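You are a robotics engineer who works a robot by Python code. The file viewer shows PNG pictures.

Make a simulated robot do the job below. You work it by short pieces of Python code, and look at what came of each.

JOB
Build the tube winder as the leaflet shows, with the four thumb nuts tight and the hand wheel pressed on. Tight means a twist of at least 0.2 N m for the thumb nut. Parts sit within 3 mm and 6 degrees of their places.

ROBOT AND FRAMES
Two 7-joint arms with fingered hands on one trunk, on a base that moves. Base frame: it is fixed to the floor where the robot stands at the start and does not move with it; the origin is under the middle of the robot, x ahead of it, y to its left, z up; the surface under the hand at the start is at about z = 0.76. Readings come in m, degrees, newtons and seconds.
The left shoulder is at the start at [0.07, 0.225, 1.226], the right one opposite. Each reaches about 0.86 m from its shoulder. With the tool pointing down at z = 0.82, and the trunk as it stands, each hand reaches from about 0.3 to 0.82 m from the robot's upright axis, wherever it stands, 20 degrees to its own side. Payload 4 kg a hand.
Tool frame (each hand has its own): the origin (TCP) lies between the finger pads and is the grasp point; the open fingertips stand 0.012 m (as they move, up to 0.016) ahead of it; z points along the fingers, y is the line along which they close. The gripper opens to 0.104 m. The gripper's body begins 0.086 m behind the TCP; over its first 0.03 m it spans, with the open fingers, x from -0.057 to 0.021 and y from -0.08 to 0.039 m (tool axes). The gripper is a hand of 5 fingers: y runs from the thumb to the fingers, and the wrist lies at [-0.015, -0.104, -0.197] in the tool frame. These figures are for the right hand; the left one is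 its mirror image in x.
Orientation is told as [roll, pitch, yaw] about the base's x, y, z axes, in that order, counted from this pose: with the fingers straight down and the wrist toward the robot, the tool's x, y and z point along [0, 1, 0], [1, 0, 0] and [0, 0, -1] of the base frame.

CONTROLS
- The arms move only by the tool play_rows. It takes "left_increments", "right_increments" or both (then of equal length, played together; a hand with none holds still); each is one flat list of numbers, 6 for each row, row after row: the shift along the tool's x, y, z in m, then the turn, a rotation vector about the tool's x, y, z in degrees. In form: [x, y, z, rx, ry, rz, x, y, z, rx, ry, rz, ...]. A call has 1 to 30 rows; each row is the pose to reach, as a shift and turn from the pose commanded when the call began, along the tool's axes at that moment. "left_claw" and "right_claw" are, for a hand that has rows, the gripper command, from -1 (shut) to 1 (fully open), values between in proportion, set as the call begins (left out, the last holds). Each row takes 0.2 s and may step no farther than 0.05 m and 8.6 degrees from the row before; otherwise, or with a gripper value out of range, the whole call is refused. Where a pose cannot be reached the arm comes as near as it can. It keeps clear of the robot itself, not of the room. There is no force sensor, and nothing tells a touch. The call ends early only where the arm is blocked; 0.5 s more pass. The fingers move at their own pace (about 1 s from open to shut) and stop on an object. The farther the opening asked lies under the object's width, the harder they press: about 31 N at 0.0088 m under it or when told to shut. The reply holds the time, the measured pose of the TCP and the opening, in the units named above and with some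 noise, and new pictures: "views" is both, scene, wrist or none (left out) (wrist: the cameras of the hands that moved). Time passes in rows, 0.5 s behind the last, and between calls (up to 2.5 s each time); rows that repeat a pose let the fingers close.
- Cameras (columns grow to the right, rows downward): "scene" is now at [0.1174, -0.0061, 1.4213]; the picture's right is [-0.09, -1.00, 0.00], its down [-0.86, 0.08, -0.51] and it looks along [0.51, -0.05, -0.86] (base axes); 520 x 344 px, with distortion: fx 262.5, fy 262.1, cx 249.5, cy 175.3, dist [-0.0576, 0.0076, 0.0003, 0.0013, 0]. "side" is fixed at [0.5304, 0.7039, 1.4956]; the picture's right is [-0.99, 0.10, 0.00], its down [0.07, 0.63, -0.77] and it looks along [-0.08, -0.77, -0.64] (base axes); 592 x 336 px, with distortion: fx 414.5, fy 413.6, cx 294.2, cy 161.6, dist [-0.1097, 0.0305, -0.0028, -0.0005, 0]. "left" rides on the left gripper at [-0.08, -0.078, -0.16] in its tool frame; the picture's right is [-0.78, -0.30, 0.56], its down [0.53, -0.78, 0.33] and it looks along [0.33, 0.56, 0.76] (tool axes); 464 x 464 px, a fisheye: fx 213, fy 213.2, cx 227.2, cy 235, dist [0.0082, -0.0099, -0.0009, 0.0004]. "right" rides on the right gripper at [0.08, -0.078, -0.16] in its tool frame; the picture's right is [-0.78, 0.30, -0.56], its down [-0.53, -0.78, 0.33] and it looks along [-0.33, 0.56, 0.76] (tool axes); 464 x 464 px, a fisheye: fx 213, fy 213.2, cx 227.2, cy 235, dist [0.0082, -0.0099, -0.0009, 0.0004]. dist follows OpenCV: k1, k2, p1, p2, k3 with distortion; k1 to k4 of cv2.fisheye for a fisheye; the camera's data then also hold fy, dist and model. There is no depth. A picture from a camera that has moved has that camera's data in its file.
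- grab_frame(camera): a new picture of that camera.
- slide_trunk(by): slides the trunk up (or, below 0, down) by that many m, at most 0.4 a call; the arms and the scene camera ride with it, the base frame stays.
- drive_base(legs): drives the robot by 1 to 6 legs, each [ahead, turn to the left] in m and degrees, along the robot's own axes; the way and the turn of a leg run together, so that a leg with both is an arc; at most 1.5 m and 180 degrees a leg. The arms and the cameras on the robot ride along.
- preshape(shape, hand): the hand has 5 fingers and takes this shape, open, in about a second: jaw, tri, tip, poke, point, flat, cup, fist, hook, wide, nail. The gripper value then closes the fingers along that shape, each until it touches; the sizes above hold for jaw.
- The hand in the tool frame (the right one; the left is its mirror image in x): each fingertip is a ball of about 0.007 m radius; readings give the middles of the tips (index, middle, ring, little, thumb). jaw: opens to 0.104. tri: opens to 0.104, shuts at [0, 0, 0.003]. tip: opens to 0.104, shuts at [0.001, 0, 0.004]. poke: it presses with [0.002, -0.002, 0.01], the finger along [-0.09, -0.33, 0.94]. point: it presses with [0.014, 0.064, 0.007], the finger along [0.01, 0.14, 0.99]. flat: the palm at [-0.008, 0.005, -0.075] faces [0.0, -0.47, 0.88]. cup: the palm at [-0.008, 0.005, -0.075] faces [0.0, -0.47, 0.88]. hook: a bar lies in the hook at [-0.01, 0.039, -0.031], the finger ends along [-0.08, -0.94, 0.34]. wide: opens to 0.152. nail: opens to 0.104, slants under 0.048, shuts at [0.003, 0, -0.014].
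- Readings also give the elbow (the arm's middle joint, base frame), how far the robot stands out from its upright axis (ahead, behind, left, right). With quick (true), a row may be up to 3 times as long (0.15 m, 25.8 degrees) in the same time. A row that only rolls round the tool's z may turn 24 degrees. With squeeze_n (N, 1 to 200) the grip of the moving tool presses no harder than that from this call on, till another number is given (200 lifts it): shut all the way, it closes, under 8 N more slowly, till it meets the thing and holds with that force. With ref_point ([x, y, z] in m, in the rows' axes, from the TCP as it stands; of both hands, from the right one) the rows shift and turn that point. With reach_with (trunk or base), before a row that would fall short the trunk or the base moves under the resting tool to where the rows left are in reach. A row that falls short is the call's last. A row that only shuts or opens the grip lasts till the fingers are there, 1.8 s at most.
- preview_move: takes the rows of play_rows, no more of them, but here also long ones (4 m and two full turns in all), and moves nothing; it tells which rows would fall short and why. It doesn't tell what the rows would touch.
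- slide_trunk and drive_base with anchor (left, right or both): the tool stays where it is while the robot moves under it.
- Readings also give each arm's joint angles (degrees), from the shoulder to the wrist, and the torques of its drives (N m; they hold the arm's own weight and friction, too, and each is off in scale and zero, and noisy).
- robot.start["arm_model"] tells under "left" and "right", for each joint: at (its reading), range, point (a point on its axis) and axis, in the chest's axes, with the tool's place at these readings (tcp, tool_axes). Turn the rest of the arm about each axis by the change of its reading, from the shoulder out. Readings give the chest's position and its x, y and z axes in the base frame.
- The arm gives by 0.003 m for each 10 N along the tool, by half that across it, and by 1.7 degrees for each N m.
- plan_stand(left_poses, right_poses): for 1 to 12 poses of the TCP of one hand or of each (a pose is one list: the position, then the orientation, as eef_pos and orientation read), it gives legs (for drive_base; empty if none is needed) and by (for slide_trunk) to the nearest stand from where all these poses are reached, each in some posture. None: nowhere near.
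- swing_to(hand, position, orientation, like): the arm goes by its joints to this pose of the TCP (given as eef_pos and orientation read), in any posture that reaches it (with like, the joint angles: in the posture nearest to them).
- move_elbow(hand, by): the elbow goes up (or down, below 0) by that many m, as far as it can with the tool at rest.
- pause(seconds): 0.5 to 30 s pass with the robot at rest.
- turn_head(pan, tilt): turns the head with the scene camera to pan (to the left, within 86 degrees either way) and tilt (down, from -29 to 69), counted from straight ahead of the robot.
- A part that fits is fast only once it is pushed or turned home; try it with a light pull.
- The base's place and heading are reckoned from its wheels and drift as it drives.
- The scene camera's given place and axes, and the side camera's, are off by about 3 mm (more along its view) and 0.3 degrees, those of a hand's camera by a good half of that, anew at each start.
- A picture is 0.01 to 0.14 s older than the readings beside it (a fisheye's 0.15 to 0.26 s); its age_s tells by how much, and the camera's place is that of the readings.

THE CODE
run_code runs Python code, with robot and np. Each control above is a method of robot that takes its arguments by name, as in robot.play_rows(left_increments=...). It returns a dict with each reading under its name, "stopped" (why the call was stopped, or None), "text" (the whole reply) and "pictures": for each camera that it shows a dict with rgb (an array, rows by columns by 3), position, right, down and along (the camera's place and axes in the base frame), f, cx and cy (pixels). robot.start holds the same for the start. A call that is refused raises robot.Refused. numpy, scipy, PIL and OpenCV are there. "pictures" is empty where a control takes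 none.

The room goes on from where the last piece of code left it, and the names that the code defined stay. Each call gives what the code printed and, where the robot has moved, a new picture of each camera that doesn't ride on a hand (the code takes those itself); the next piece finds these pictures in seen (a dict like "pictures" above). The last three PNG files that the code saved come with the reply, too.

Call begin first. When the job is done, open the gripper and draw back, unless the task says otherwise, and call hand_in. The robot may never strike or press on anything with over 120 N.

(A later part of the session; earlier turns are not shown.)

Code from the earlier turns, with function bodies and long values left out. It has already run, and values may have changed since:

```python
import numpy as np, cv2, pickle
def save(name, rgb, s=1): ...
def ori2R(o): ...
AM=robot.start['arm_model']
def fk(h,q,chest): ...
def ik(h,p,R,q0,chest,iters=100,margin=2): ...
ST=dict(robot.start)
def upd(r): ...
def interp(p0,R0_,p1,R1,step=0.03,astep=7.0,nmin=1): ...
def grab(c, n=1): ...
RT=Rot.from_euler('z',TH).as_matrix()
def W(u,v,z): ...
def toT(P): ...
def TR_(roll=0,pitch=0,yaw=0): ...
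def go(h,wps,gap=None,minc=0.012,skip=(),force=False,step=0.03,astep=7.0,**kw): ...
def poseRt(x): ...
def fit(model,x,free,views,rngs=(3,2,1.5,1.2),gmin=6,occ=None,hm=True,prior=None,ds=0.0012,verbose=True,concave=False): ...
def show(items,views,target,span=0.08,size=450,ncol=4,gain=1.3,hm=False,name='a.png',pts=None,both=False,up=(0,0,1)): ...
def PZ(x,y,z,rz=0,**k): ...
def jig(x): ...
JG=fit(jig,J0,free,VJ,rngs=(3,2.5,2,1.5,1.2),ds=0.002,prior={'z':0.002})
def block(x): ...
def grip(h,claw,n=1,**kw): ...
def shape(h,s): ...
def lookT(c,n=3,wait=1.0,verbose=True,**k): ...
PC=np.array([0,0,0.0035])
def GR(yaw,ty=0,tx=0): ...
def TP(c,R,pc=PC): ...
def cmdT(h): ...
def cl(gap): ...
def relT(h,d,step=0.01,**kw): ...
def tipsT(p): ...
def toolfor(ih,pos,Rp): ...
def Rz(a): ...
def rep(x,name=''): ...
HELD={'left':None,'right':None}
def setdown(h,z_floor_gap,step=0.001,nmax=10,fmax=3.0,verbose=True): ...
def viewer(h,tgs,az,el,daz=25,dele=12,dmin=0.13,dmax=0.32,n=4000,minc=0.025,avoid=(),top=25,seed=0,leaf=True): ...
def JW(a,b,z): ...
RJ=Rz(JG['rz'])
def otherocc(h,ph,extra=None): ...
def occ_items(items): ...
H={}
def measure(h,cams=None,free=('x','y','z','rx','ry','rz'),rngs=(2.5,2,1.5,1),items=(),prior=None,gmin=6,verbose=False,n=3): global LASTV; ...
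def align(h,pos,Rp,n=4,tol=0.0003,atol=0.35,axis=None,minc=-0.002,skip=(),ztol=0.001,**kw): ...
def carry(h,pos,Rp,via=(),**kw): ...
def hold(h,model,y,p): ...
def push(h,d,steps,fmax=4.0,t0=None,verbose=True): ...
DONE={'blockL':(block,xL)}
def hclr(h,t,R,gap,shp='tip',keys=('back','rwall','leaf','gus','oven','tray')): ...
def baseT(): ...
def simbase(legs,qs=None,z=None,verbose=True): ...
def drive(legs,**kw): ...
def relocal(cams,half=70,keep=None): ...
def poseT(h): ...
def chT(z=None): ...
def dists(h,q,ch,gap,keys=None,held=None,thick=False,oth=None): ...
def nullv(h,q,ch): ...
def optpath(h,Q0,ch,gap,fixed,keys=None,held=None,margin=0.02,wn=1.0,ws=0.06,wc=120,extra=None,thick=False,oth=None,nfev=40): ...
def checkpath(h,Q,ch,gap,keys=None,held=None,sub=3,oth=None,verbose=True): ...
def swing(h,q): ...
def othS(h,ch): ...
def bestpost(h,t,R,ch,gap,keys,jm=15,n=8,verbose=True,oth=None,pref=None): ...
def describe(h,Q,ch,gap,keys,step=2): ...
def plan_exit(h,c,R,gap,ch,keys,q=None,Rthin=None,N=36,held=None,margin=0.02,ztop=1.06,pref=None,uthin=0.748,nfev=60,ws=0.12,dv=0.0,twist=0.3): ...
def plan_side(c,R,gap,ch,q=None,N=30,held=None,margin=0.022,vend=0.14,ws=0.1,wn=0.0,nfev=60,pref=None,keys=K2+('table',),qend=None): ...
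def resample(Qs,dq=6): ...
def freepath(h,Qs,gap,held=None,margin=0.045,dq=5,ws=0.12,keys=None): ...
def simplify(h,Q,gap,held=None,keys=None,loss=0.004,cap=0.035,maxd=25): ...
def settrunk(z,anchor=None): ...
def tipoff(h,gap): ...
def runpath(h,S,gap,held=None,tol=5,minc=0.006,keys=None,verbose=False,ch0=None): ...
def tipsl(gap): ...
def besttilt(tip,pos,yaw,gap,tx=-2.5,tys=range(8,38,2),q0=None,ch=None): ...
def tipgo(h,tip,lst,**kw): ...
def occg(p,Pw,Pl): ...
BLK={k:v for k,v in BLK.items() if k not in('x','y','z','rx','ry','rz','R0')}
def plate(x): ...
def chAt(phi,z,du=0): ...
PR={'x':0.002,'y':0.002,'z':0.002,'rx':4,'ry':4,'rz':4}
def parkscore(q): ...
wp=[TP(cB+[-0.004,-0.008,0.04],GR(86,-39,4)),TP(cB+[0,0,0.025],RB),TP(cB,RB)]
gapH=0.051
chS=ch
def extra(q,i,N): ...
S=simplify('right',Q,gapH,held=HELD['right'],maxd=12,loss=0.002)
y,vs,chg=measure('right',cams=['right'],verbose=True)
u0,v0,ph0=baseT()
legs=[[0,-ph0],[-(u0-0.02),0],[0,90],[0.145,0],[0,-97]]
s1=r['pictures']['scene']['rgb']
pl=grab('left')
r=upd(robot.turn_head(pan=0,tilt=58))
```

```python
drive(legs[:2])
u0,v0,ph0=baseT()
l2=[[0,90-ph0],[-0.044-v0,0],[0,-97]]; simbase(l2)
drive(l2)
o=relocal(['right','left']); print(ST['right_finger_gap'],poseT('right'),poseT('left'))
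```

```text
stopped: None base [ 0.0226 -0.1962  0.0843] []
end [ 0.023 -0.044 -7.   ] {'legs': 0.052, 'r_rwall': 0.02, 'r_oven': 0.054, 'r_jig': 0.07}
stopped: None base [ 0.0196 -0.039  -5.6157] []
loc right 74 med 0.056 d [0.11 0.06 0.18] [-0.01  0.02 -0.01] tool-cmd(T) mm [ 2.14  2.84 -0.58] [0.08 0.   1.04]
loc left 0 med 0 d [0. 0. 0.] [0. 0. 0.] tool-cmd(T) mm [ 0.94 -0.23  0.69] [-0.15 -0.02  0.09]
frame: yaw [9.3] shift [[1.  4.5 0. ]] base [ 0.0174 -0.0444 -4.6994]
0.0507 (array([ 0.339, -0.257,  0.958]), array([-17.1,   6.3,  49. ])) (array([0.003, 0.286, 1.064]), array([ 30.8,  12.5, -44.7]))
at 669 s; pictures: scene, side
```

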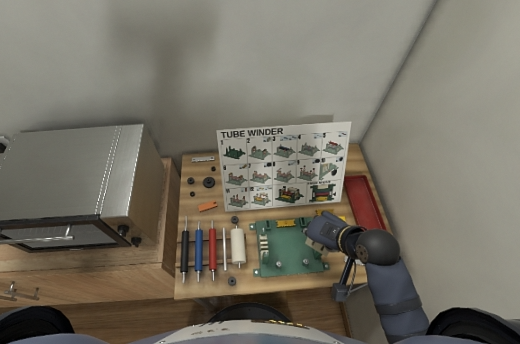

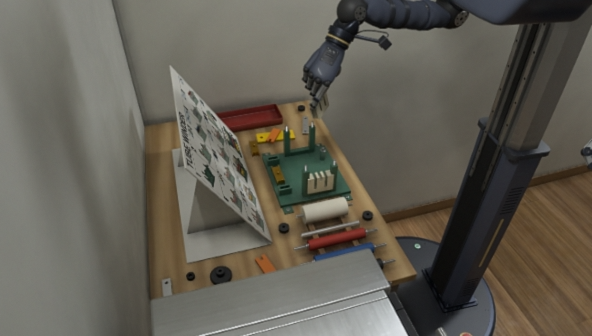

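```python
ch=chT(); chS=ch
qL,e=ik('left',np.array([0.38,0.05,1.06]),ori2R([0,-25,-40]),[20,30,-20,125,20,-70,10],ch,margin=8); print(np.round(qL),e)
q0=np.array(ST['left_joint angles'])
Q,c=freepath('left',[q0,np.array([10,60,-70,125,60,40,-60.]),np.array([15,40,-35,122,35,-10,-20.]),qL],0.036,margin=0.07)
S=simplify('left',Q,0.036,maxd=35,cap=0.05); describe('left',S,ch,0.036,None,1)
```

```text
[-27.  37. -17. 136.  20. -34.   2.] 0.002903252545481328
path clearance mm {}
0 [ -26.   78. -119.  135.   93.   97. -110.] [0.004 0.287 1.065] [ 31.  12. -45.] ball [-0.103  0.269  1.261] {}
1 [-25.  71. -92. 133.  74.  63. -81.] [0.121 0.101 1.048] [  9. -30. -47.] ball [-0.02   0.229  1.166] {}
2 [-25.  62. -65. 132.  55.  29. -52.] [ 0.19  -0.007  1.071] [  1. -47. -61.] ball [0.093 0.187 1.128] {}
3 [-26.  49. -39. 133.  36.  -5. -23.] [ 0.277 -0.029  1.064] [  2. -40. -64.] ball [0.193 0.16  1.148] {}
4 [-27.  37. -17. 136.  20. -34.   2.] [0.381 0.05  1.058] [ -0. -25. -40.] ball [0.255 0.177 1.192] {}
at 669 s; pictures: none, as the robot has not moved
```

```python
runpath('left',S,0.036,ch0=chS)
go('left',[(W(0.42,0.03,1.06),TR_(0,-20,-40))])
shape('left','tip'); grip('left',cl(0.03),3)
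go('right',[(W(0.40,-0.24,0.95),RT@cmdT('right')[1])])
settrunk(1.32,anchor='right')
o=relocal(['right','left'])
pl=lookT('left'); pr=lookT('right')
save('a.png',np.hstack([pl['rgb'],pr['rgb']]),1.6)
```

```text
left at [0.381 0.05  1.058] [ -0.2 -25.2 -40.1] q [-27.1, 37.0, -17.5, 136.1, 19.7, -33.3, 3.0] chest 1.4261 {}
left pos [0.4098 0.1038 1.0591] ori [ -0.1 -20.1 -30.7] err mm [-0.9  1.8 -0.9] deg [-0.1 -0.  -0. ] gap 0.0356 q [-13.0, 32.6, -22.4, 132.7, 21.1, -48.0, 4.0] elb [0.0185, 0.3637, 1.1467] t 675.5
left pos [0.4101 0.1036 1.0589] ori [ -0.2 -20.  -30.7] err mm [-0.6  1.6 -1.1] deg [-0.2  0.1 -0.1] gap 0.0276 q [-12.9, 32.7, -22.4, 132.8, 21.1, -48.0, 4.0] elb [0.0173, 0.3645, 1.1471] t 678.9
right pos [ 0.4339 -0.1691  0.9492] ori [-17.1   6.3  58.3] err mm [-0.7 -1.4 -0.8] deg [ 0.  0. -0.] gap 0.0507 q [-13.0, 12.4, -11.8, 117.9, 16.9, -68.6, -44.3] elb [0.0625, -0.3266, 1.106] t 680.5
left pos [0.4101 0.1021 0.9552] ori [ -0.2 -20.  -30.7] err mm [-0.6  0.1  0.6] deg [-0.2  0.1 -0.1] gap 0.0281 q [-12.9, 32.4, -22.3, 133.0, 21.1, -48.5, 3.9] elb [0.0201, 0.3592, 1.0401] t 682.7
right pos [ 0.4345 -0.1693  0.9504] ori [-17.1   6.3  58.3] err mm [-0.1 -1.6  0.4] deg [ 0.  0. -0.] gap 0.0504 q [-5.6, 12.7, -10.5, 132.7, 19.0, -89.9, -38.8] elb [0.1082, -0.3214, 0.9936] t 682.7
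chest [0.0254, -0.0349, 1.3198] [-0.815, 0.125]
loc right 70 med 0.047 d [-0.02  0.01 -0.03] [ 0. -0. -0.] tool-cmd(T) mm [-0.8   2.26 -0.66] [-0.05  0.01 -0.26]
loc left 93 med 0.053 d [-0.06 -0.08 -0.12] [ 0.   -0.02  0.01] tool-cmd(T) mm [-0.42  3.29 -0.57] [-0.06  0.11 -0.23]
frame: yaw [9.55 9.55] shift [[ 2.   0.6 -0.2]
 [ 2.1 -0.4  1.2]] base [ 0.0169 -0.04   -4.9516]
loc left 93 med 0.051 d [-0.03  0.27 -0.84] [-0.05  0.06  0.02] tool-cmd(T) mm [-0.33  0.56 -0.4 ] [-0.03  0.14  0.05]
loc right 71 med 0.046 d [-0.2  -0.46 -0.18] [-0.05  0.05 -0.  ] tool-cmd(T) mm [ 0.55 -0.44 -0.97] [-0.04 -0.05 -0.01]
at 686 s; pictures: scene, side, a.png
```

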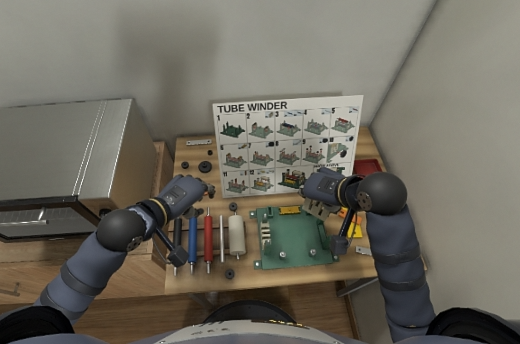

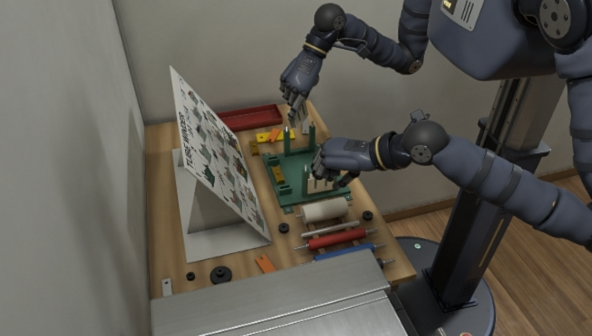

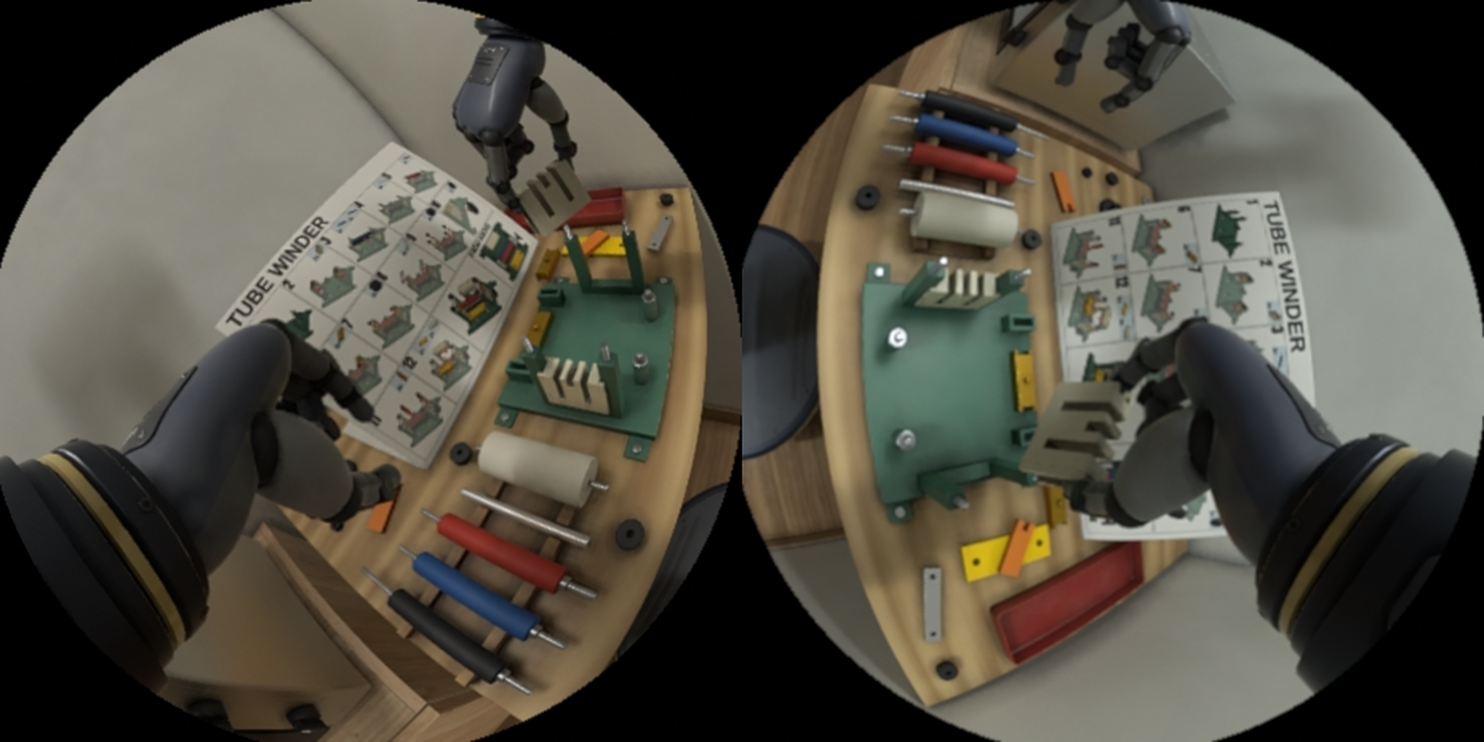

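```python
go('left',[(W(0.40,0.06,1.0),TR_(0,-20,-40))],quiet=True)
tgB=np.array([0.390,-0.192,0.773])
y,vs,chg=measure('right',cams=['right','left'],verbose=True); rep(y)
carry('right',tgB+[0,0,0.02],Rz(90),via=[tgB+[0,0,0.115]],step=0.015,minc=0.01)
y,vs=align('right',tgB+[0,0,0.008],Rz(90),n=2,tol=0.001,atol=0.8,items=[(jig,JG),DONE['blockL']])
show([(block,y)],vs,poseRt(y)[1]+[0,0,0.02],0.14,500,2,gain=1.4)
```

```text
loc right 71 med 0.048 d [-0.09 -0.61 -0.26] [-0.04  0.05 -0.01] tool-cmd(T) mm [ 0.56 -0.49 -1.04] [-0.03 -0.05 -0.02]
loc left 84 med 0.043 d [ 1.05  0.57 -0.39] [0.01 0.03 0.03] tool-cmd(T) mm [-1.78  0.3  -1.89] [-0.05  0.08 -0.21]
fit n 1050 med 0.24 x=392.72(0.23) y=-235.10(0.17) z=910.48(0.15) rx=-2.42(0.32) ry=-2.01(0.42) rz=0.29(0.28)
 at [ 392.72 -235.1   910.48] rpy [10.95  6.08 47.98]
right pos [ 0.4174 -0.126   0.8306] ori [-28.4   0.2 100. ] err mm [-0.6  0.4 -1.5] deg [ 0.2 -0.2 -0.2] gap 0.0503 q [-11.8, 24.6, -17.7, 112.1, 50.2, -58.2, -89.1] elb [0.0835, -0.3892, 1.0174] t 690.7
  near: {'jig': 0.022, 'held_jig': 0.02}
  need mm [ -1.31  -0.23 -11.51] deg [ 0.07  1.75 -0.73] in-hand change 1.13 leaf pts [56, 84]
  need mm [ 1.07 -0.45 -0.59] deg [-0.92 -0.28  1.35] in-hand change 0.86 leaf pts [46, 84]
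  need mm [-0.77  0.85  0.16] deg [ 0.6   0.36 -0.86] in-hand change 0.44 leaf pts [48, 84]
at 695 s; pictures: scene, side, a.png
```

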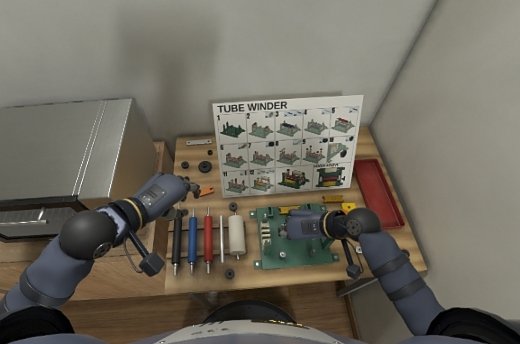

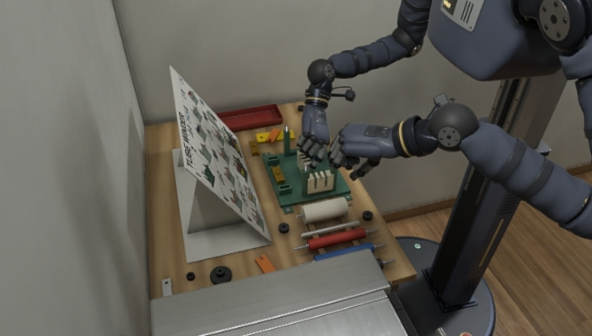

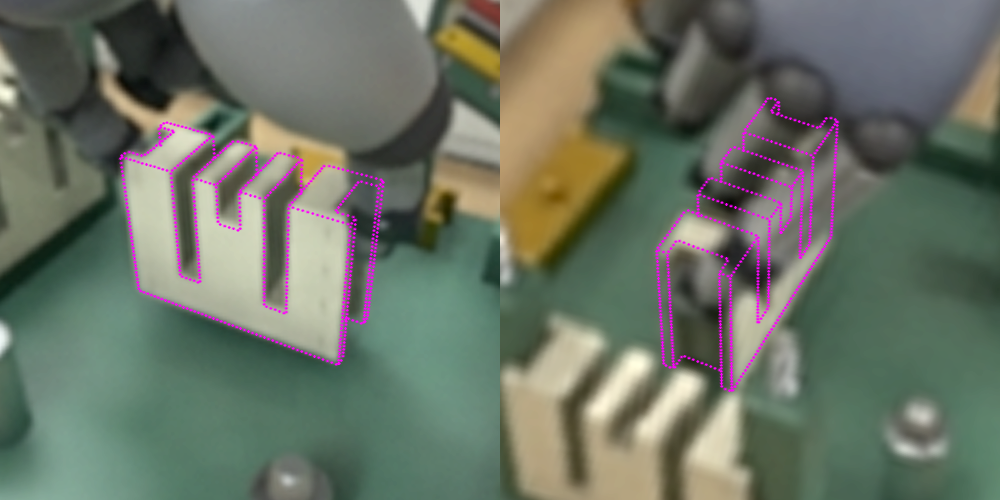

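```python
relT('right',[0,0,-0.005],step=0.003,minc=0.0,quiet=True)
hit=setdown('right',0,0.001,7,2.0); print(hit)
grip('right',cl(0.076),3); HELD['right']=None
relT('right',[0,0,0.035],step=0.006,minc=0.0)
p=lookT('right'); pl=lookT('left',wait=0)
xb=fit(block,PZ(*tgB,90,**BLK),['x','y','z','rz'],[p,pl],occ=otherocc('right',p,occ_items([(jig,JG),DONE['blockL']])))
relT('right',[0,0,0.06],step=0.02,quiet=True)
show([(block,xb)],[p,pl],poseRt(xb)[1]+[0,0,0.02],0.14,500,2,gain=1.4)
```

```text
z 0.814 F [ 0.1  0.2 -0.5]
  z 0.813 F [ 0.1 -0.  -0.2]
  z 0.812 F [ 0.  -0.2  0. ]
  z 0.811 F [ 0.1 -0.2 -0.7]
  z 0.81 F [-0.1  0.2 -2.5]
True
right pos [ 0.4201 -0.1279  0.8108] ori [-26.9   1.  100.7] err mm [ 1.3 -1.6  0.8] deg [ 0.2 -0.2 -0.1] gap 0.0754 q [-10.5, 23.6, -18.4, 107.8, 50.7, -58.2, -91.5] elb [0.0865, -0.3823, 1.017] t 703.6
right pos [ 0.4192 -0.1279  0.8453] ori [-26.9   1.  100.7] err mm [ 0.4 -1.6  0.3] deg [ 0.2 -0.2 -0.1] gap 0.0754 q [-10.2, 25.1, -17.6, 114.1, 49.9, -62.3, -86.2] elb [0.0926, -0.3917, 1.0202] t 705.3
  near: {'jig': 0.019}
loc right 55 med 0.04 d [ 1.   -0.67 -0.68] [-0.14  0.05  0.05] tool-cmd(T) mm [ 1.13 -0.9  -0.74] [ 0.13 -0.07 -0.12]
loc left 84 med 0.044 d [ 1.09  0.63 -0.43] [0.   0.01 0.05] tool-cmd(T) mm [-1.82  0.28 -1.9 ] [-0.06  0.07 -0.2 ]
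fit n 902 med 0.25 x=391.09(0.12) y=-193.22(0.09) z=772.65(0.17) rz=90.36(0.20)
at 707 s; pictures: scene, side, a.png
```

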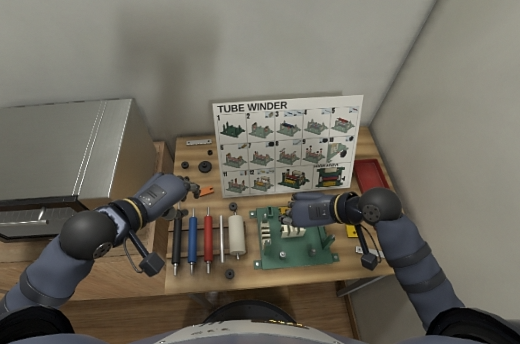

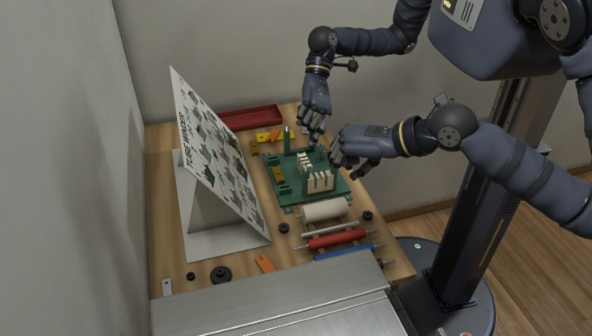

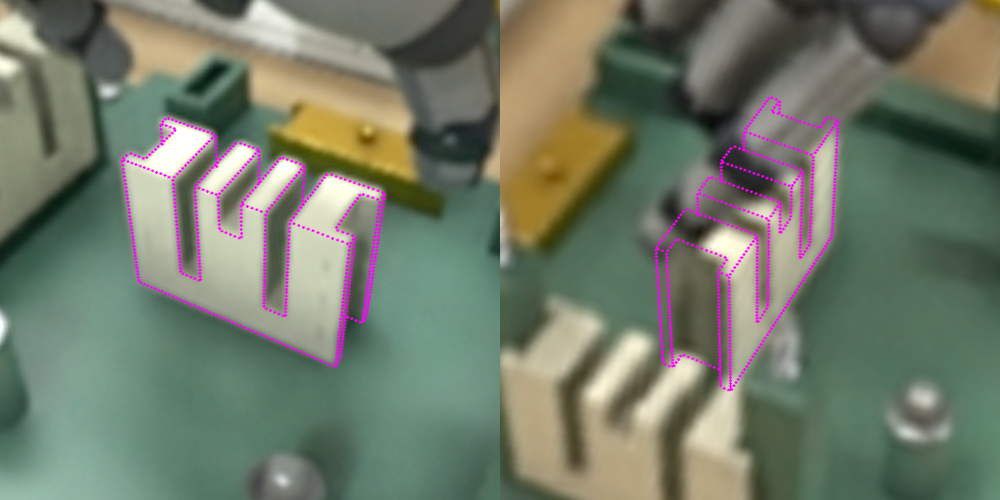

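```python
shape('right','tri'); grip('right',cl(0.045),4); print(ST['right_fingertips'])
seatR=JW(0,-JG['pv'],0.7855)
t=seatR+[0,0,0.0295]; R=RJ@GR(90,-22); print(hclr('right',t-R@PC,R,0.019,'tri',('jig','tray','plate','pad2')))
cG=np.array([xb['x'],xb['y'],0.773+0.0295]); RG=GR(xb['rz']-90,-22)
go('right',[TP(cG+[0,0,0.10],RG),TP(cG+[0,0,0.035],RG)],gap=0.045,minc=0.008)
p=lookT('right'); tp=tipsT(p); print(np.round(tp[[0,1,4]]*1000,1),np.round((p['true'][0]-cmdT('right')[0])*1000,1))
```

```text
right pos [ 0.4204 -0.1269  0.9048] ori [-26.8   1.  100.7] err mm [ 1.6 -0.6 -0.2] deg [ 0.2 -0.1 -0.2] gap 0.045 q [-8.0, 26.5, -15.6, 123.5, 49.8, -70.7, -78.4] elb [0.1022, -0.3944, 1.0202] t 710.5
[[0.0093, 0.029, 0.0039], [-0.0083, 0.0298, 0.0046], [-0.0248, -0.0068, -0.056], [-0.036, -0.0073, -0.0618], [0.0003, -0.03, 0.0039]]
{'jig': 0.0043540920419890185, 'tray': 0.13508610185827108, 'plate': 0.06320906829997312, 'pad2': 0.10516663659270958}
right pos [ 0.4209 -0.1239  0.8419] ori [-22.   -0.3   9.6] err mm [1.3 0.4 1.2] deg [ 0.1 -0.3 -0.3] gap 0.045 q [-5.9, 12.4, -41.3, 112.8, -32.7, -81.2, 30.6] elb [0.1019, -0.3141, 0.995] t 714.5
loc right 116 med 0.059 d [-0.49  0.94  0.4 ] [-0.15  0.13 -0.16] tool-cmd(T) mm [1.74 0.49 1.1 ] [-0.01 -0.02 -0.28]
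[[ 421.8 -184.2  834.8]
 [ 422.6 -200.8  840.7]
 [ 362.8 -192.6  838.1]] [1.7 0.5 1.1]
at 715 s; pictures: scene, side
```

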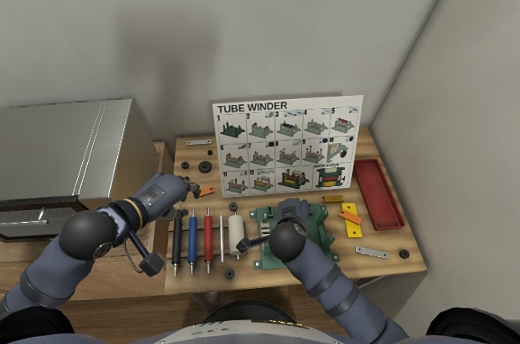

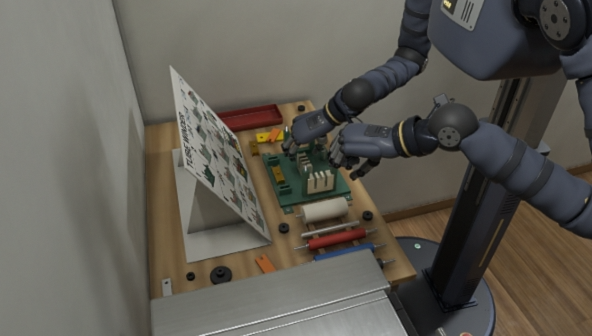

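```python
go('right',[TP(cG+[0.001,-0.0005,-0.0008],RG)],gap=0.045,step=0.008,minc=0.004,quiet=True)
grip('right',-1,1,squeeze_n=5); grip('right',-1,2,squeeze_n=14)
p=lookT('right'); y=fit(block,xb,['x','y','z','rx','ry','rz'],[p],prior=PR,rngs=(4,3,2,1.2)); hold('right',block,y,p)
relT('right',[0,0,0.11],step=0.015,minc=-0.003,skip=('held',))
y,vs,chg=measure('right',verbose=True); rep(y); print(chg,ST['right_finger_gap'])
show([(block,y)],vs,poseRt(y)[1]+[0,0,0.02],0.12,500,2,gain=1.4)
```

```text
right pos [ 0.4205 -0.1254  0.8059] ori [-21.9  -0.2   9.9] err mm [-0.2 -0.8  1. ] deg [ 0.1 -0.2 -0. ] gap 0.0167 q [-6.6, 12.4, -41.3, 106.8, -33.9, -75.7, 34.3] elb [0.0975, -0.3158, 0.9955] t 718.8
right pos [ 0.4205 -0.1254  0.8059] ori [-21.9  -0.2   9.9] err mm [-0.2 -0.8  1. ] deg [ 0.1 -0.2 -0. ] gap 0.0158 q [-6.6, 12.4, -41.3, 106.8, -33.9, -75.7, 34.3] elb [0.0975, -0.3158, 0.9955] t 719.6
loc right 112 med 0.055 d [0.12 1.02 0.32] [-0.14  0.08 -0.07] tool-cmd(T) mm [-0.01  0.36  1.8 ] [-0.02 -0.   -0.29]
fit n 313 med 0.3 x=391.04(0.41) y=-194.00(0.67) z=770.94(0.70) rx=0.47(0.62) ry=0.48(0.43) rz=90.15(0.62)
right pos [ 0.4211 -0.1253  0.9155] ori [-21.9  -0.2   9.9] err mm [ 0.4 -0.7  0.6] deg [ 0.1 -0.2 -0. ] gap 0.0157 q [-0.9, 13.2, -43.2, 124.3, -29.4, -94.9, 25.3] elb [0.1318, -0.312, 0.994] t 722.7
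loc right 122 med 0.057 d [-0.93  1.1  -0.01] [-0.11  0.04 -0.11] tool-cmd(T) mm [0.63 0.47 0.36] [-0.04 -0.09 -0.25]
loc left 84 med 0.04 d [ 0.94  0.78 -0.35] [-0.01  0.01  0.05] tool-cmd(T) mm [-1.64  0.38 -1.7 ] [-0.07  0.07 -0.2 ]
fit n 611 med 0.2 x=390.56(0.27) y=-193.37(0.44) z=879.69(0.50) rx=0.14(0.40) ry=0.38(0.28) rz=0.55(0.34)
 at [ 390.56 -193.37  879.69] rpy [ 0.9  -0.1  90.73]
0.001311691030663472 0.0155
at 724 s; pictures: scene, side, a.png
```

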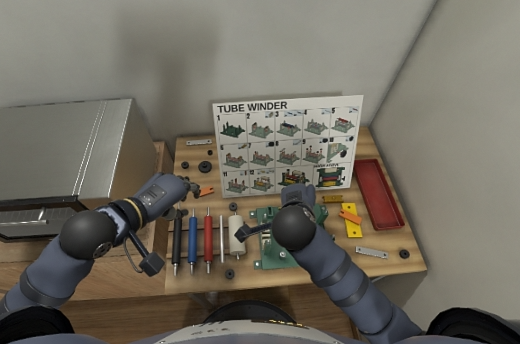

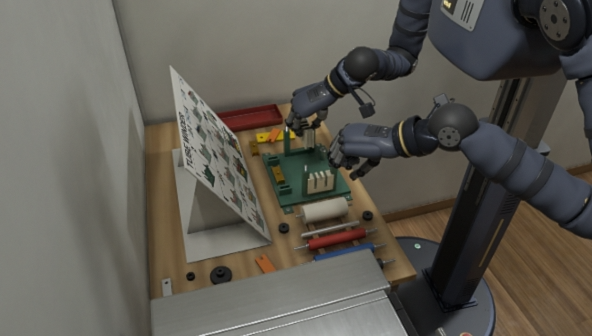

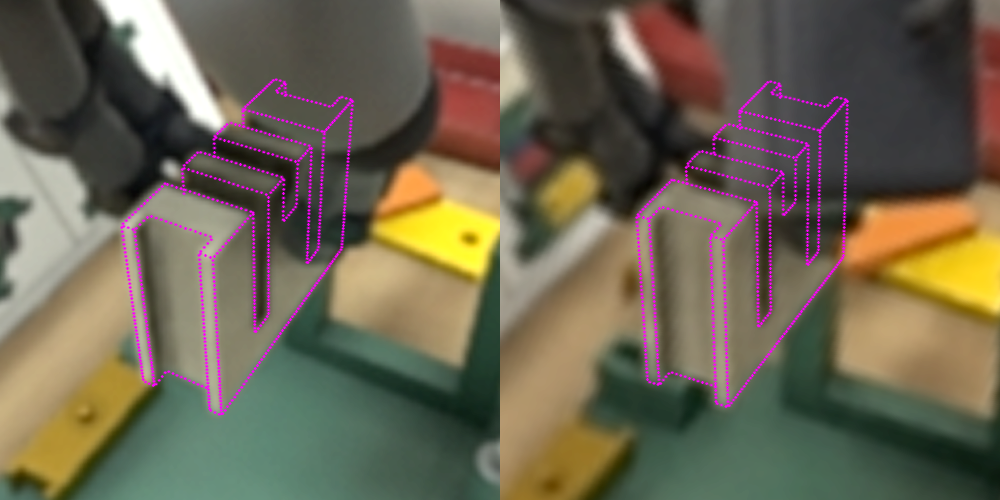

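```python
RpB=RJ@Rz(180)
relT('right',[0,0,0.012],quiet=True)
carry('right',seatR+[0,0,0.100],RpB,via=[seatR+[0,0.02,0.108]],minc=0.008)
wp=viewer('left',[seatR+[0,0,0.08],seatR+[0.04,0,0.07],seatR+[-0.04,0,0.07],seatR+[0,0,0.11]],125,25,daz=20,dele=10)
if wp: go('left',wp)
y,vs,chg=measure('right',verbose=True,items=[(jig,JG)]); rep(y); print(chg,seatR)
show([(block,y),(jig,JG)],vs,seatR+[0,0,0.09],0.13,600,2,gain=1.4)
```

```text
NOT MOVED: clearance {'rwall': -0.064} ik err 7.63534590473636e-05 [ 19.  71. -53. 122.  80. -34. -68.]
Traceback (most recent call last):
  File "code160", line 3, in <module>
    carry('right',seatR+[0,0,0.100],RpB,via=[seatR+[0,0.02,0.108]],minc=0.008)
    ~~~~~^^^^^^^^^^^^^^^^^^^^^^^^^^^^^^^^^^^^^^^^^^^^^^^^^^^^^^^^^^^^^^^^^^^^^
  File "code9", line 10, in go
    print('NOT MOVED: clearance',bad,'ik err',e,np.round(q)); raise RuntimeError('unsafe')
                                                              ^^^^^^^^^^^^^^^^^^^^^^^^^^^^
RuntimeError: unsafe
at 724 s; pictures: scene, side
```

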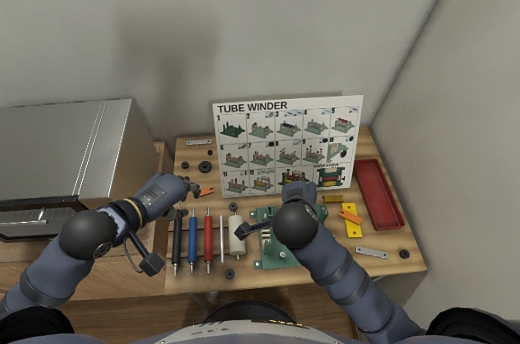

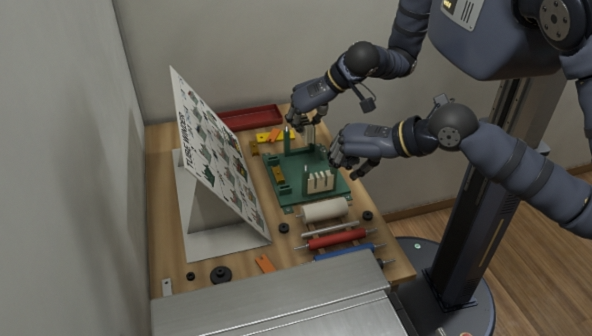

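```python
LO,HI=np.array(AM['right']['range']).T
def armscore(h,q,ch,gap,o):
    d=dists(h,q,ch,gap,oth=o); c=min(min(v[-14:].min() for k,v in d.items() if k!='self'),d['self'][-14:].min()+0.03)
    jm=np.minimum(q-LO,HI-q)
    return -(max(0.075-c,0)/0.03)**2-(np.maximum(18-jm,0)**2).sum()/150
def ikn(h,t,R,q0,ch,gap,o,span=12):
    q,e=ik(h,t,R,q0,ch,margin=2); best=(armscore(h,q,ch,gap,o)-1e4*max(e-3e-4,0),q,e)
    if best[0]>-0.01: return q,e
    for sg in (1,-1):
        qq=q.copy(); nv=nullv(h,qq,ch)*sg
        for k in range(1,span//3+1):
            n2=nullv(h,qq,ch); nv=n2*np.sign(n2@nv); qq,e2=ik(h,t,R,qq+nv*3,ch,margin=2)
            s=armscore(h,qq,ch,gap,o)-0.004*k-1e4*max(e2-3e-4,0)
            if s>best[0]: best=(s,qq.copy(),e2)
    return best[1],best[2]
def jplan(h,wps,gap=None,step=0.02,astep=6,span=12):
    "wps: poses in the table frame"
    gap=ST[h+'_finger_gap'] if gap is None else gap
    ch=chT(); o=othS(h,ch); t,R=cmdT(h); q=np.array(ST[h+'_joint angles']); Q=[q]; em=0
    for t1,R1 in wps:
        t1=t if t1 is None else np.array(t1,float); R1=R if R1 is None else R1
        for tt,RR in interp(t,R,t1,R1,step,astep):
            q,e=ikn(h,tt,RR,q,ch,gap,o,span); Q.append(q); em=max(em,e)
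        t,R=t1,R1
    return Q,em,ch
def jgo(h,wps,gap=None,minc=0.012,keys=None,maxd=30,dry=False,verbose=False,held=True,**k):
    gap=ST[h+'_finger_gap'] if gap is None else gap; hd=HELD[h] if held else None
    Q,em,ch=jplan(h,wps,gap,**k); c=checkpath(h,Q,ch,gap,keys,hd,sub=1,oth=othS(h,ch))
    print('  end q',np.round(Q[-1]),'elbow',np.round(fk(h,Q[-1],ch)[2][3],3),'ik',round(em,4))
    if dry: return Q
    if c<minc or em>0.001: raise RuntimeError('unsafe')
    S=simplify(h,Q,gap,held=hd,keys=keys,maxd=maxd,loss=0.003)
    runpath(h,S[1:],gap,held=hd,keys=keys,minc=min(minc,c)-0.004,ch0=ch,verbose=verbose)
def tp_(c,R,pc=PC): return (np.array(c,float)-R@pc,R)
def jcarry(h,pos,Rp,via=(),**k): return jgo(h,[toolfor(H[h][2],q,Rp) for q in list(via)+[pos]],**k)
Q=jcarry('right',seatR,RpB,via=[seatR+[0,0.02,0.108],seatR+[0,0,0.1]],dry=True)
jcarry('right',seatR+[0,0,0.100],RpB,via=[seatR+[0,0.02,0.108]],minc=0.008,verbose=True)
```

```text
path clearance mm {'table': (25, 21), 'jig': (-3, 21)}
  end q [-13.  27.  -5. 106.  63. -68. -98.] elbow [ 0.007 -0.413  1.029] ik 0.0
path clearance mm {'jig': (12, 16)}
  end q [-12.  32.  -0. 122.  66. -77. -84.] elbow [ 0.017 -0.439  1.041] ik 0.0
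  dt 1.3 chest 1.3197 elbow mm 4 err [-0.7 -0.3  0.4] {}
  dt 1.1 chest 1.3194 elbow mm 5 err [-0.3 -0.3  0.5] {}
  dt 1.1 chest 1.3196 elbow mm 7 err [ 0.6 -0.2  0.3] {}
  dt 1.1 chest 1.3201 elbow mm 10 err [ 0.7 -0.3  0. ] {'jig': 23}
  dt 1.0 chest 1.32 elbow mm 8 err [-0.3 -0.1  1.1] {'jig': 12}
right at [ 0.377 -0.279  0.921] [-22.1  -1.   89.5] q [-11.8, 33.2, -0.7, 121.8, 66.4, -76.3, -83.7] chest 1.32 {'jig': 12}
at 730 s; pictures: scene, side
```

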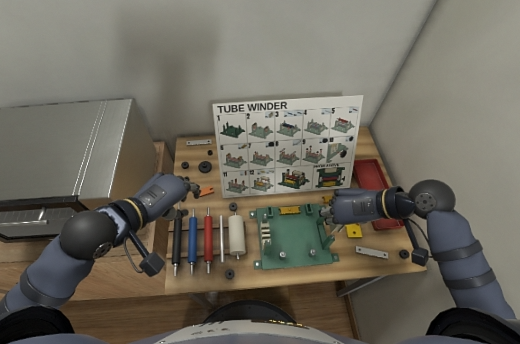

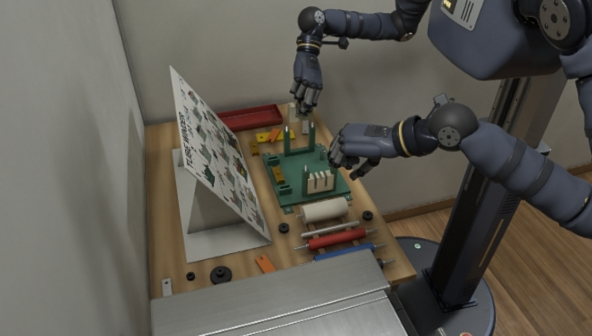

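```python
t,R=toolfor(H['right'][2],seatR,RpB); print(hclr('right',t,R,0.016,'tri',('jig','tray','plate','pad2')))
wp=viewer('left',[seatR+[0,0,0.08],seatR+[0.04,0,0.07],seatR+[-0.04,0,0.07],seatR+[0,0,0.11]],125,25,daz=20,dele=10)
if wp: go('left',wp)
y,vs,chg=measure('right',verbose=True,items=[(jig,JG)]); rep(y); print(chg,seatR)
show([(block,y),(jig,JG)],vs,seatR+[0,0,0.09],0.13,600,2,gain=1.4)
```

```text
{'jig': 0.0055145893645815475, 'tray': 0.1387294360424924, 'plate': 0.0673367531985255, 'pad2': 0.10682160891349876}
viewer d 0.138 az 131 el 29 at [ 0.478 -0.212  0.859] [  3. -38. -37.]
left pos [ 0.5097 -0.1295  0.8579] ori [  3.4 -37.6 -27.9] err mm [ 1.2  0.4 -0.7] deg [0.2 0.1 0.1] gap 0.0283 q [20.8, 9.6, -74.6, 84.4, -53.1, -39.9, 81.8] elb [0.195, 0.2418, 1.0129] t 734.8
  near: {'jig': 0.033}
loc right 47 med 0.04 d [ 1.01  0.16 -0.58] [-0.04  0.02  0.  ] tool-cmd(T) mm [ 0.61  1.06 -1.17] [-0.05  0.06  0.1 ]
loc left 77 med 0.043 d [ 0.57  1.2  -0.44] [-0.03 -0.02  0.01] tool-cmd(T) mm [0.64 1.17 0.03] [0.27 0.1  0.19]
fit n 602 med 0.26 x=378.00(0.09) y=-280.40(0.13) z=885.52(0.10) rx=0.42(0.22) ry=-0.23(0.17) rz=-0.98(0.20)
 at [ 378.   -280.4   885.52] rpy [ -0.37   0.17 179.26]
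0.0015790200275067727 [ 0.3782 -0.2808  0.7855]
at 736 s; pictures: scene, side, a.png
```

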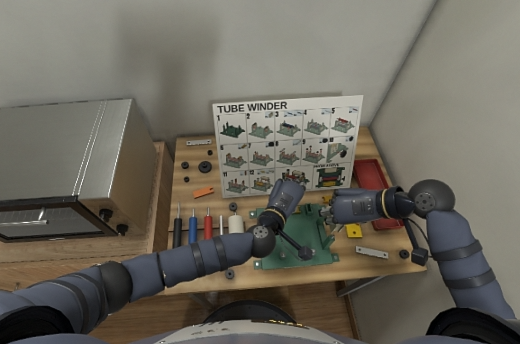

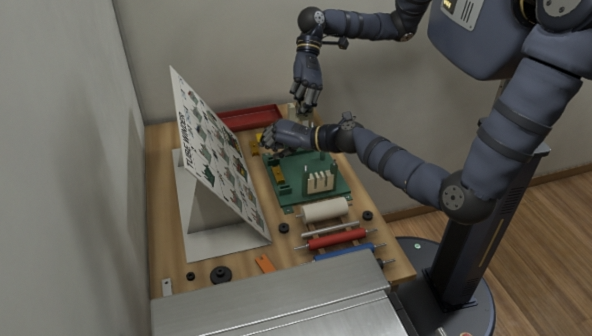

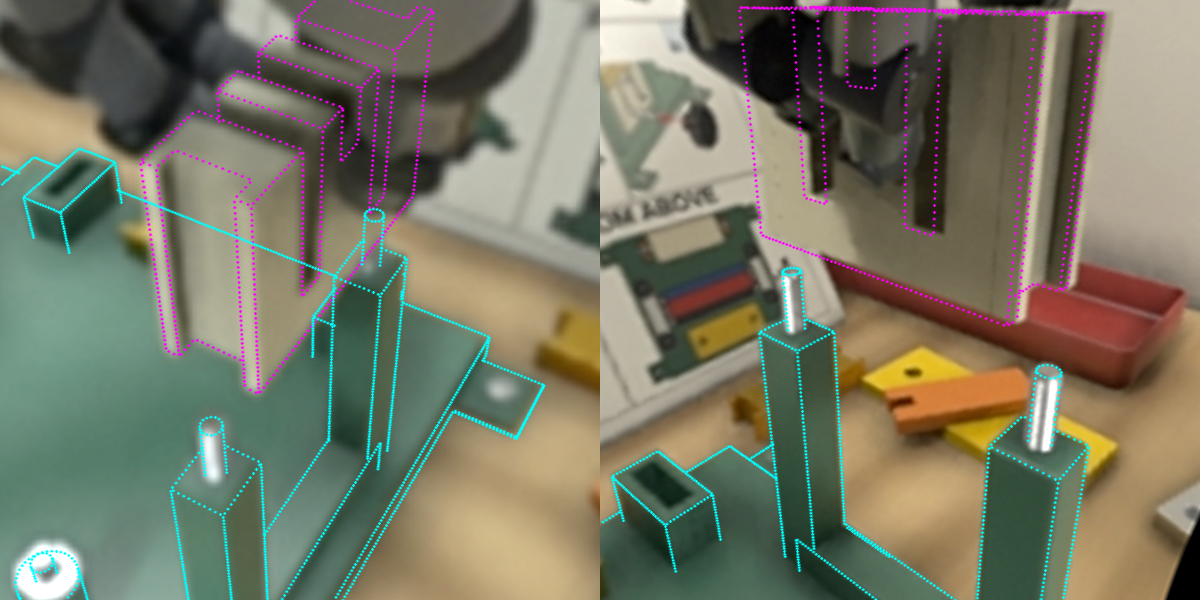

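```python
occ=otherocc('right',vs[0],occ_items([(jig,JG)]))
for dx in (0,-0.002):
    yy=fit(block,dict(y,x=y['x']+dx),['x','y','z','rx','ry','rz'],vs,rngs=(5,3,2,1.5,1),occ=occ,prior={'x':0.003,'y':0.003,'z':0.002,'rx':3,'ry':3,'rz':3}); rep(yy)
y1=fit(block,yy,['x','y','z','rx','ry','rz'],vs[1:],rngs=(5,3,2,1.5,1),occ=occ,prior={'x':0.003,'y':0.003,'z':0.002,'rx':3,'ry':3,'rz':3}); rep(y1)
y0=fit(block,yy,['x','y','z','rx','ry','rz'],vs[:1],rngs=(5,3,2,1.5,1),occ=occ,prior={'x':0.003,'y':0.003,'z':0.002,'rx':3,'ry':3,'rz':3}); rep(y0)
show([(block,yy)],vs,seatR+[0,0,0.12],0.10,600,2,gain=1.6,both=True)
```

```text
fit n 766 med 0.26 x=376.82(0.07) y=-280.71(0.12) z=886.09(0.06) rx=0.81(0.21) ry=-0.20(0.14) rz=-0.46(0.18)
 at [ 376.82 -280.71  886.09] rpy [ -0.76   0.14 179.79]
fit n 765 med 0.26 x=376.81(0.07) y=-280.71(0.12) z=886.09(0.06) rx=0.82(0.21) ry=-0.19(0.14) rz=-0.47(0.18)
 at [ 376.81 -280.71  886.09] rpy [ -0.77   0.12 179.78]
fit n 336 med 0.11 x=377.00(0.12) y=-281.31(0.20) z=885.58(0.11) rx=2.25(0.38) ry=0.54(0.21) rz=-0.78(0.19)
 at [ 377.   -281.31  885.58] rpy [ -2.2   -0.61 179.48]
fit n 381 med 0.22 x=378.35(0.46) y=-279.80(0.33) z=884.63(0.67) rx=0.63(0.42) ry=-0.70(0.55) rz=-0.20(0.42)
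 at [ 378.35 -279.8   884.63] rpy [  -0.58    0.64 -179.96]
at 736 s; pictures: a.png
```

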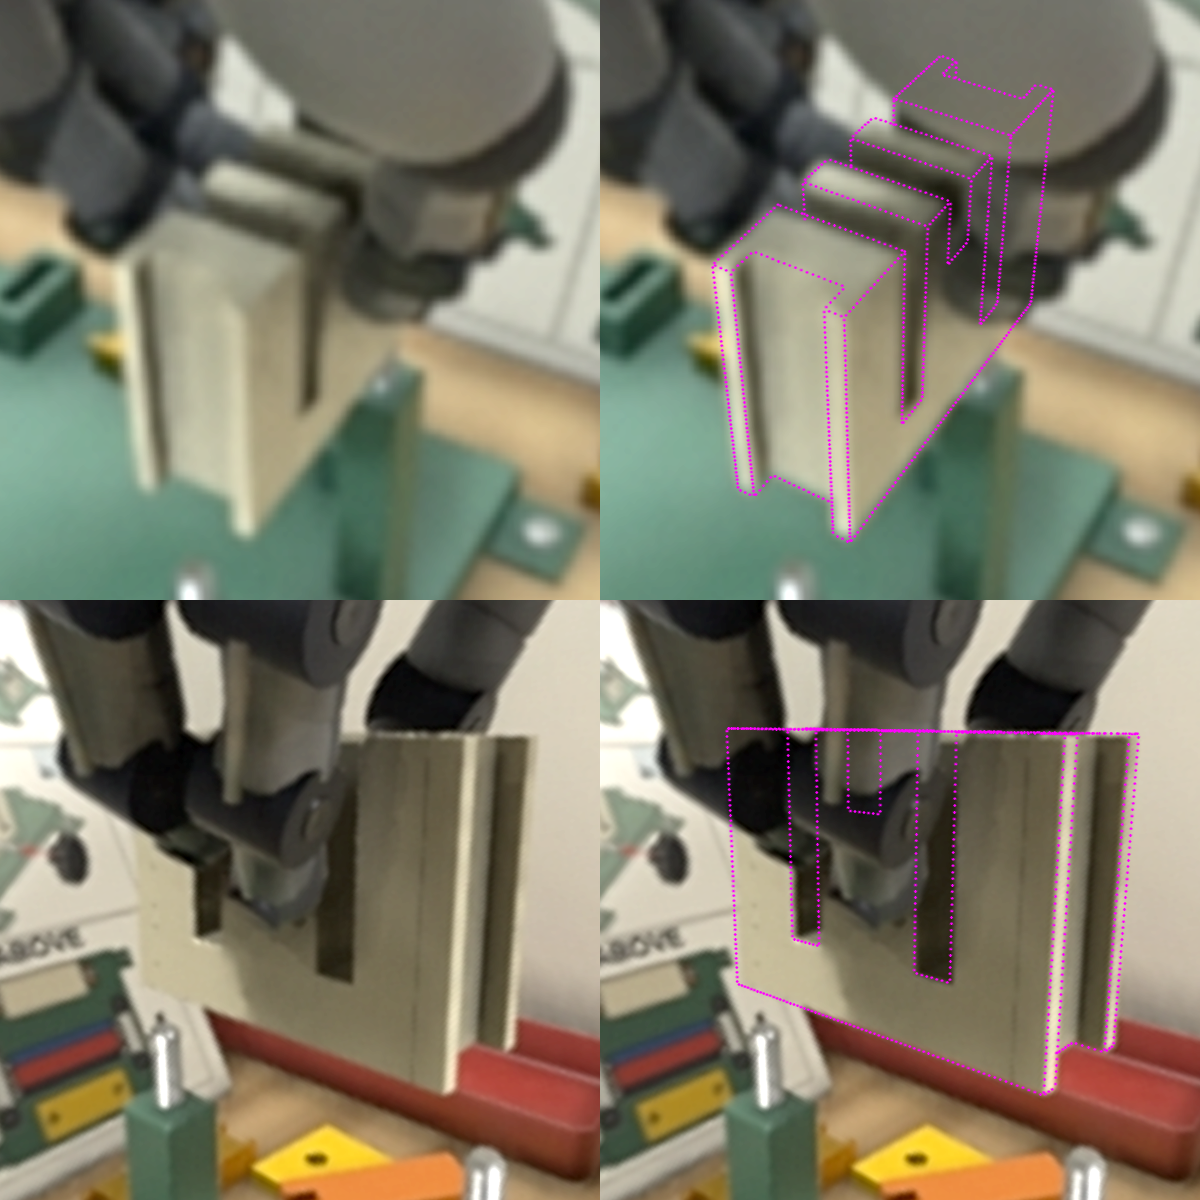

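```python
hold('right',block,yy,vs[0])
RN4=(4,3,2,1.2)
y,vs=align('right',seatR+[0,0,0.092],RpB,n=1,tol=0.0006,atol=0.6,items=[(jig,JG)],rngs=RN4,skip=('held',))
y,vs=align('right',seatR+[0,0,0.0725],RpB,n=4,items=[(jig,JG)],rngs=RN4,skip=('held',))
print(toT(ST['right_elbow']))
show([(block,y),(jig,JG)],vs,seatR+[0,0,0.08],0.11,600,2,gain=1.4)
```

```text
need mm [ 1.4  -0.02 -8.64] deg [-0.75  0.14  0.37] in-hand change 0.04 leaf pts [47, 77]
  need mm [ 0.16  1.11 -0.15] deg [0.32 0.35 0.3 ] in-hand change 0.49 leaf pts [44, 72]
  need mm [  0.48   0.84 -19.48] deg [ 0.55 -0.11  1.63] in-hand change 0.51 leaf pts [43, 71]
  need mm [-2.53 -0.67 -0.91] deg [0.44 1.03 1.07] in-hand change 0.85 leaf pts [44, 63]
  need mm [1.29 1.24 0.52] deg [ 0.08 -1.05 -2.31] in-hand change 0.57 leaf pts [46, 67]
  need mm [-0.39 -0.4  -0.5 ] deg [ 0.34  0.31 -0.  ] in-hand change 0.2 leaf pts [43, 64]
  need mm [-0.1  -0.76  0.76] deg [-0.19 -0.14  0.16] in-hand change 0.4 leaf pts [42, 64]
[ 0.0136 -0.4378  1.0441]
at 747 s; pictures: scene, side, a.png
```

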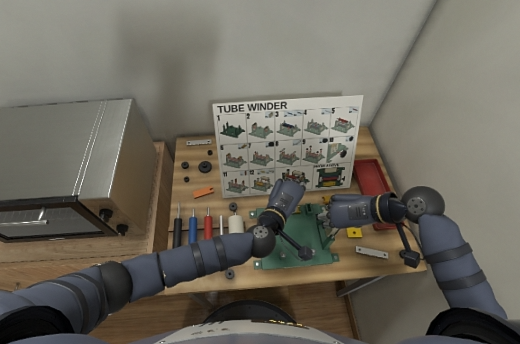

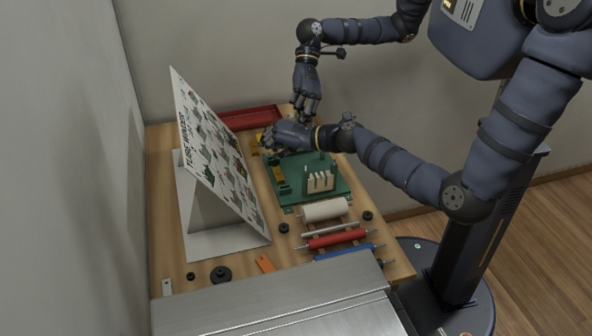

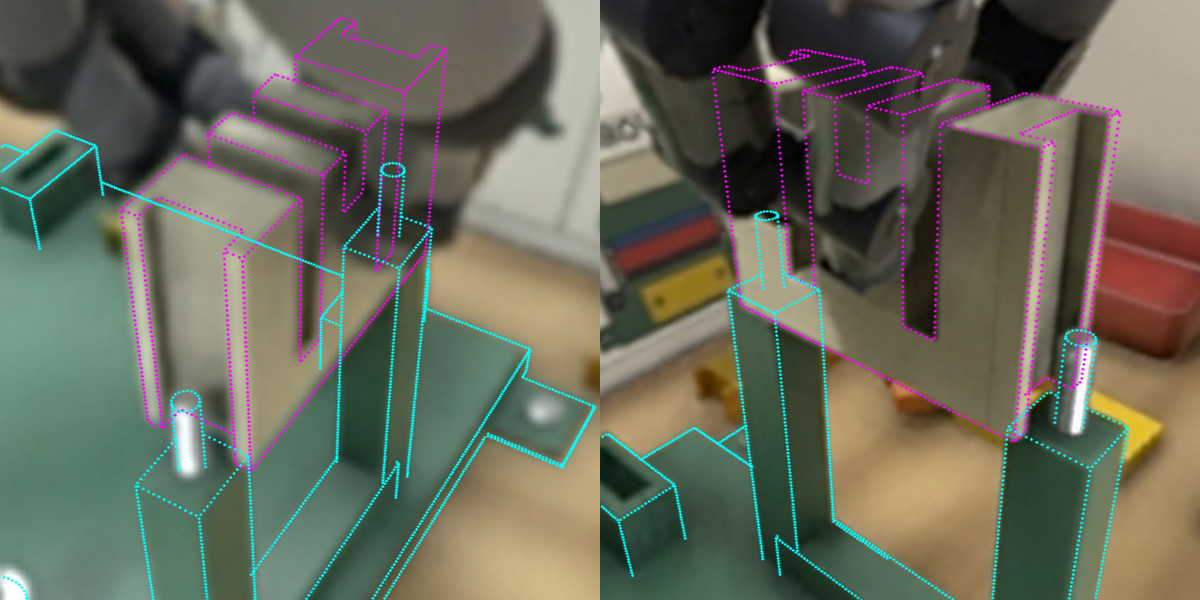

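```python
relT('right',[0,-0.0005,0],minc=-0.01,skip=('held',),quiet=True)
ok,tot=push('right',[0,0,-1],[0.002,0.002,0.002,0.004,0.006,0.01,0.015,0.015,0.01],fmax=4.0)
y,vs,chg=measure('right',items=[(jig,JG)],rngs=RN4); rep(y); print(ok,tot,chg,seatR)
show([(block,y)],vs,seatR+[0,0,0.04],0.11,600,2,gain=1.4)
```

```text
2.0 mm F [-0.5 -0.5  0.3] lag [0.  0.8 0.2] gap 0.0147
  4.0 mm F [-1.9 -0.5 -2.8] lag [ 1.6 -0.4 -0.2] gap 0.0147
  6.0 mm F [-0.5 -0.1  0.2] lag [-0.   0.1 -0.9] gap 0.0152
  10.0 mm F [-0.1  0.5  0.2] lag [ 0.1  0.7 -1.2] gap 0.015
  16.0 mm F [-0.4  0.2 -0.2] lag [ 0.9  0.7 -0.2] gap 0.015
  26.0 mm F [-0.5 -0.2  0.6] lag [ 0.3 -0.5 -0.2] gap 0.015
  41.0 mm F [-2.7  0.4 -1.1] lag [-0.6 -0.5 -0.6] gap 0.015
  56.0 mm F [-2.7  0.2 -0.1] lag [ 0.7  0.5 -1.1] gap 0.015
  66.0 mm F [-3.1  0.3 -1.2] lag [0.4 0.  0.4] gap 0.015
 at [ 378.28 -280.38  791.95] rpy [  -0.58    0.1  -179.13]
True 0.066 0.0009821972775366215 [ 0.3782 -0.2808  0.7855]
at 761 s; pictures: scene, side, a.png
```

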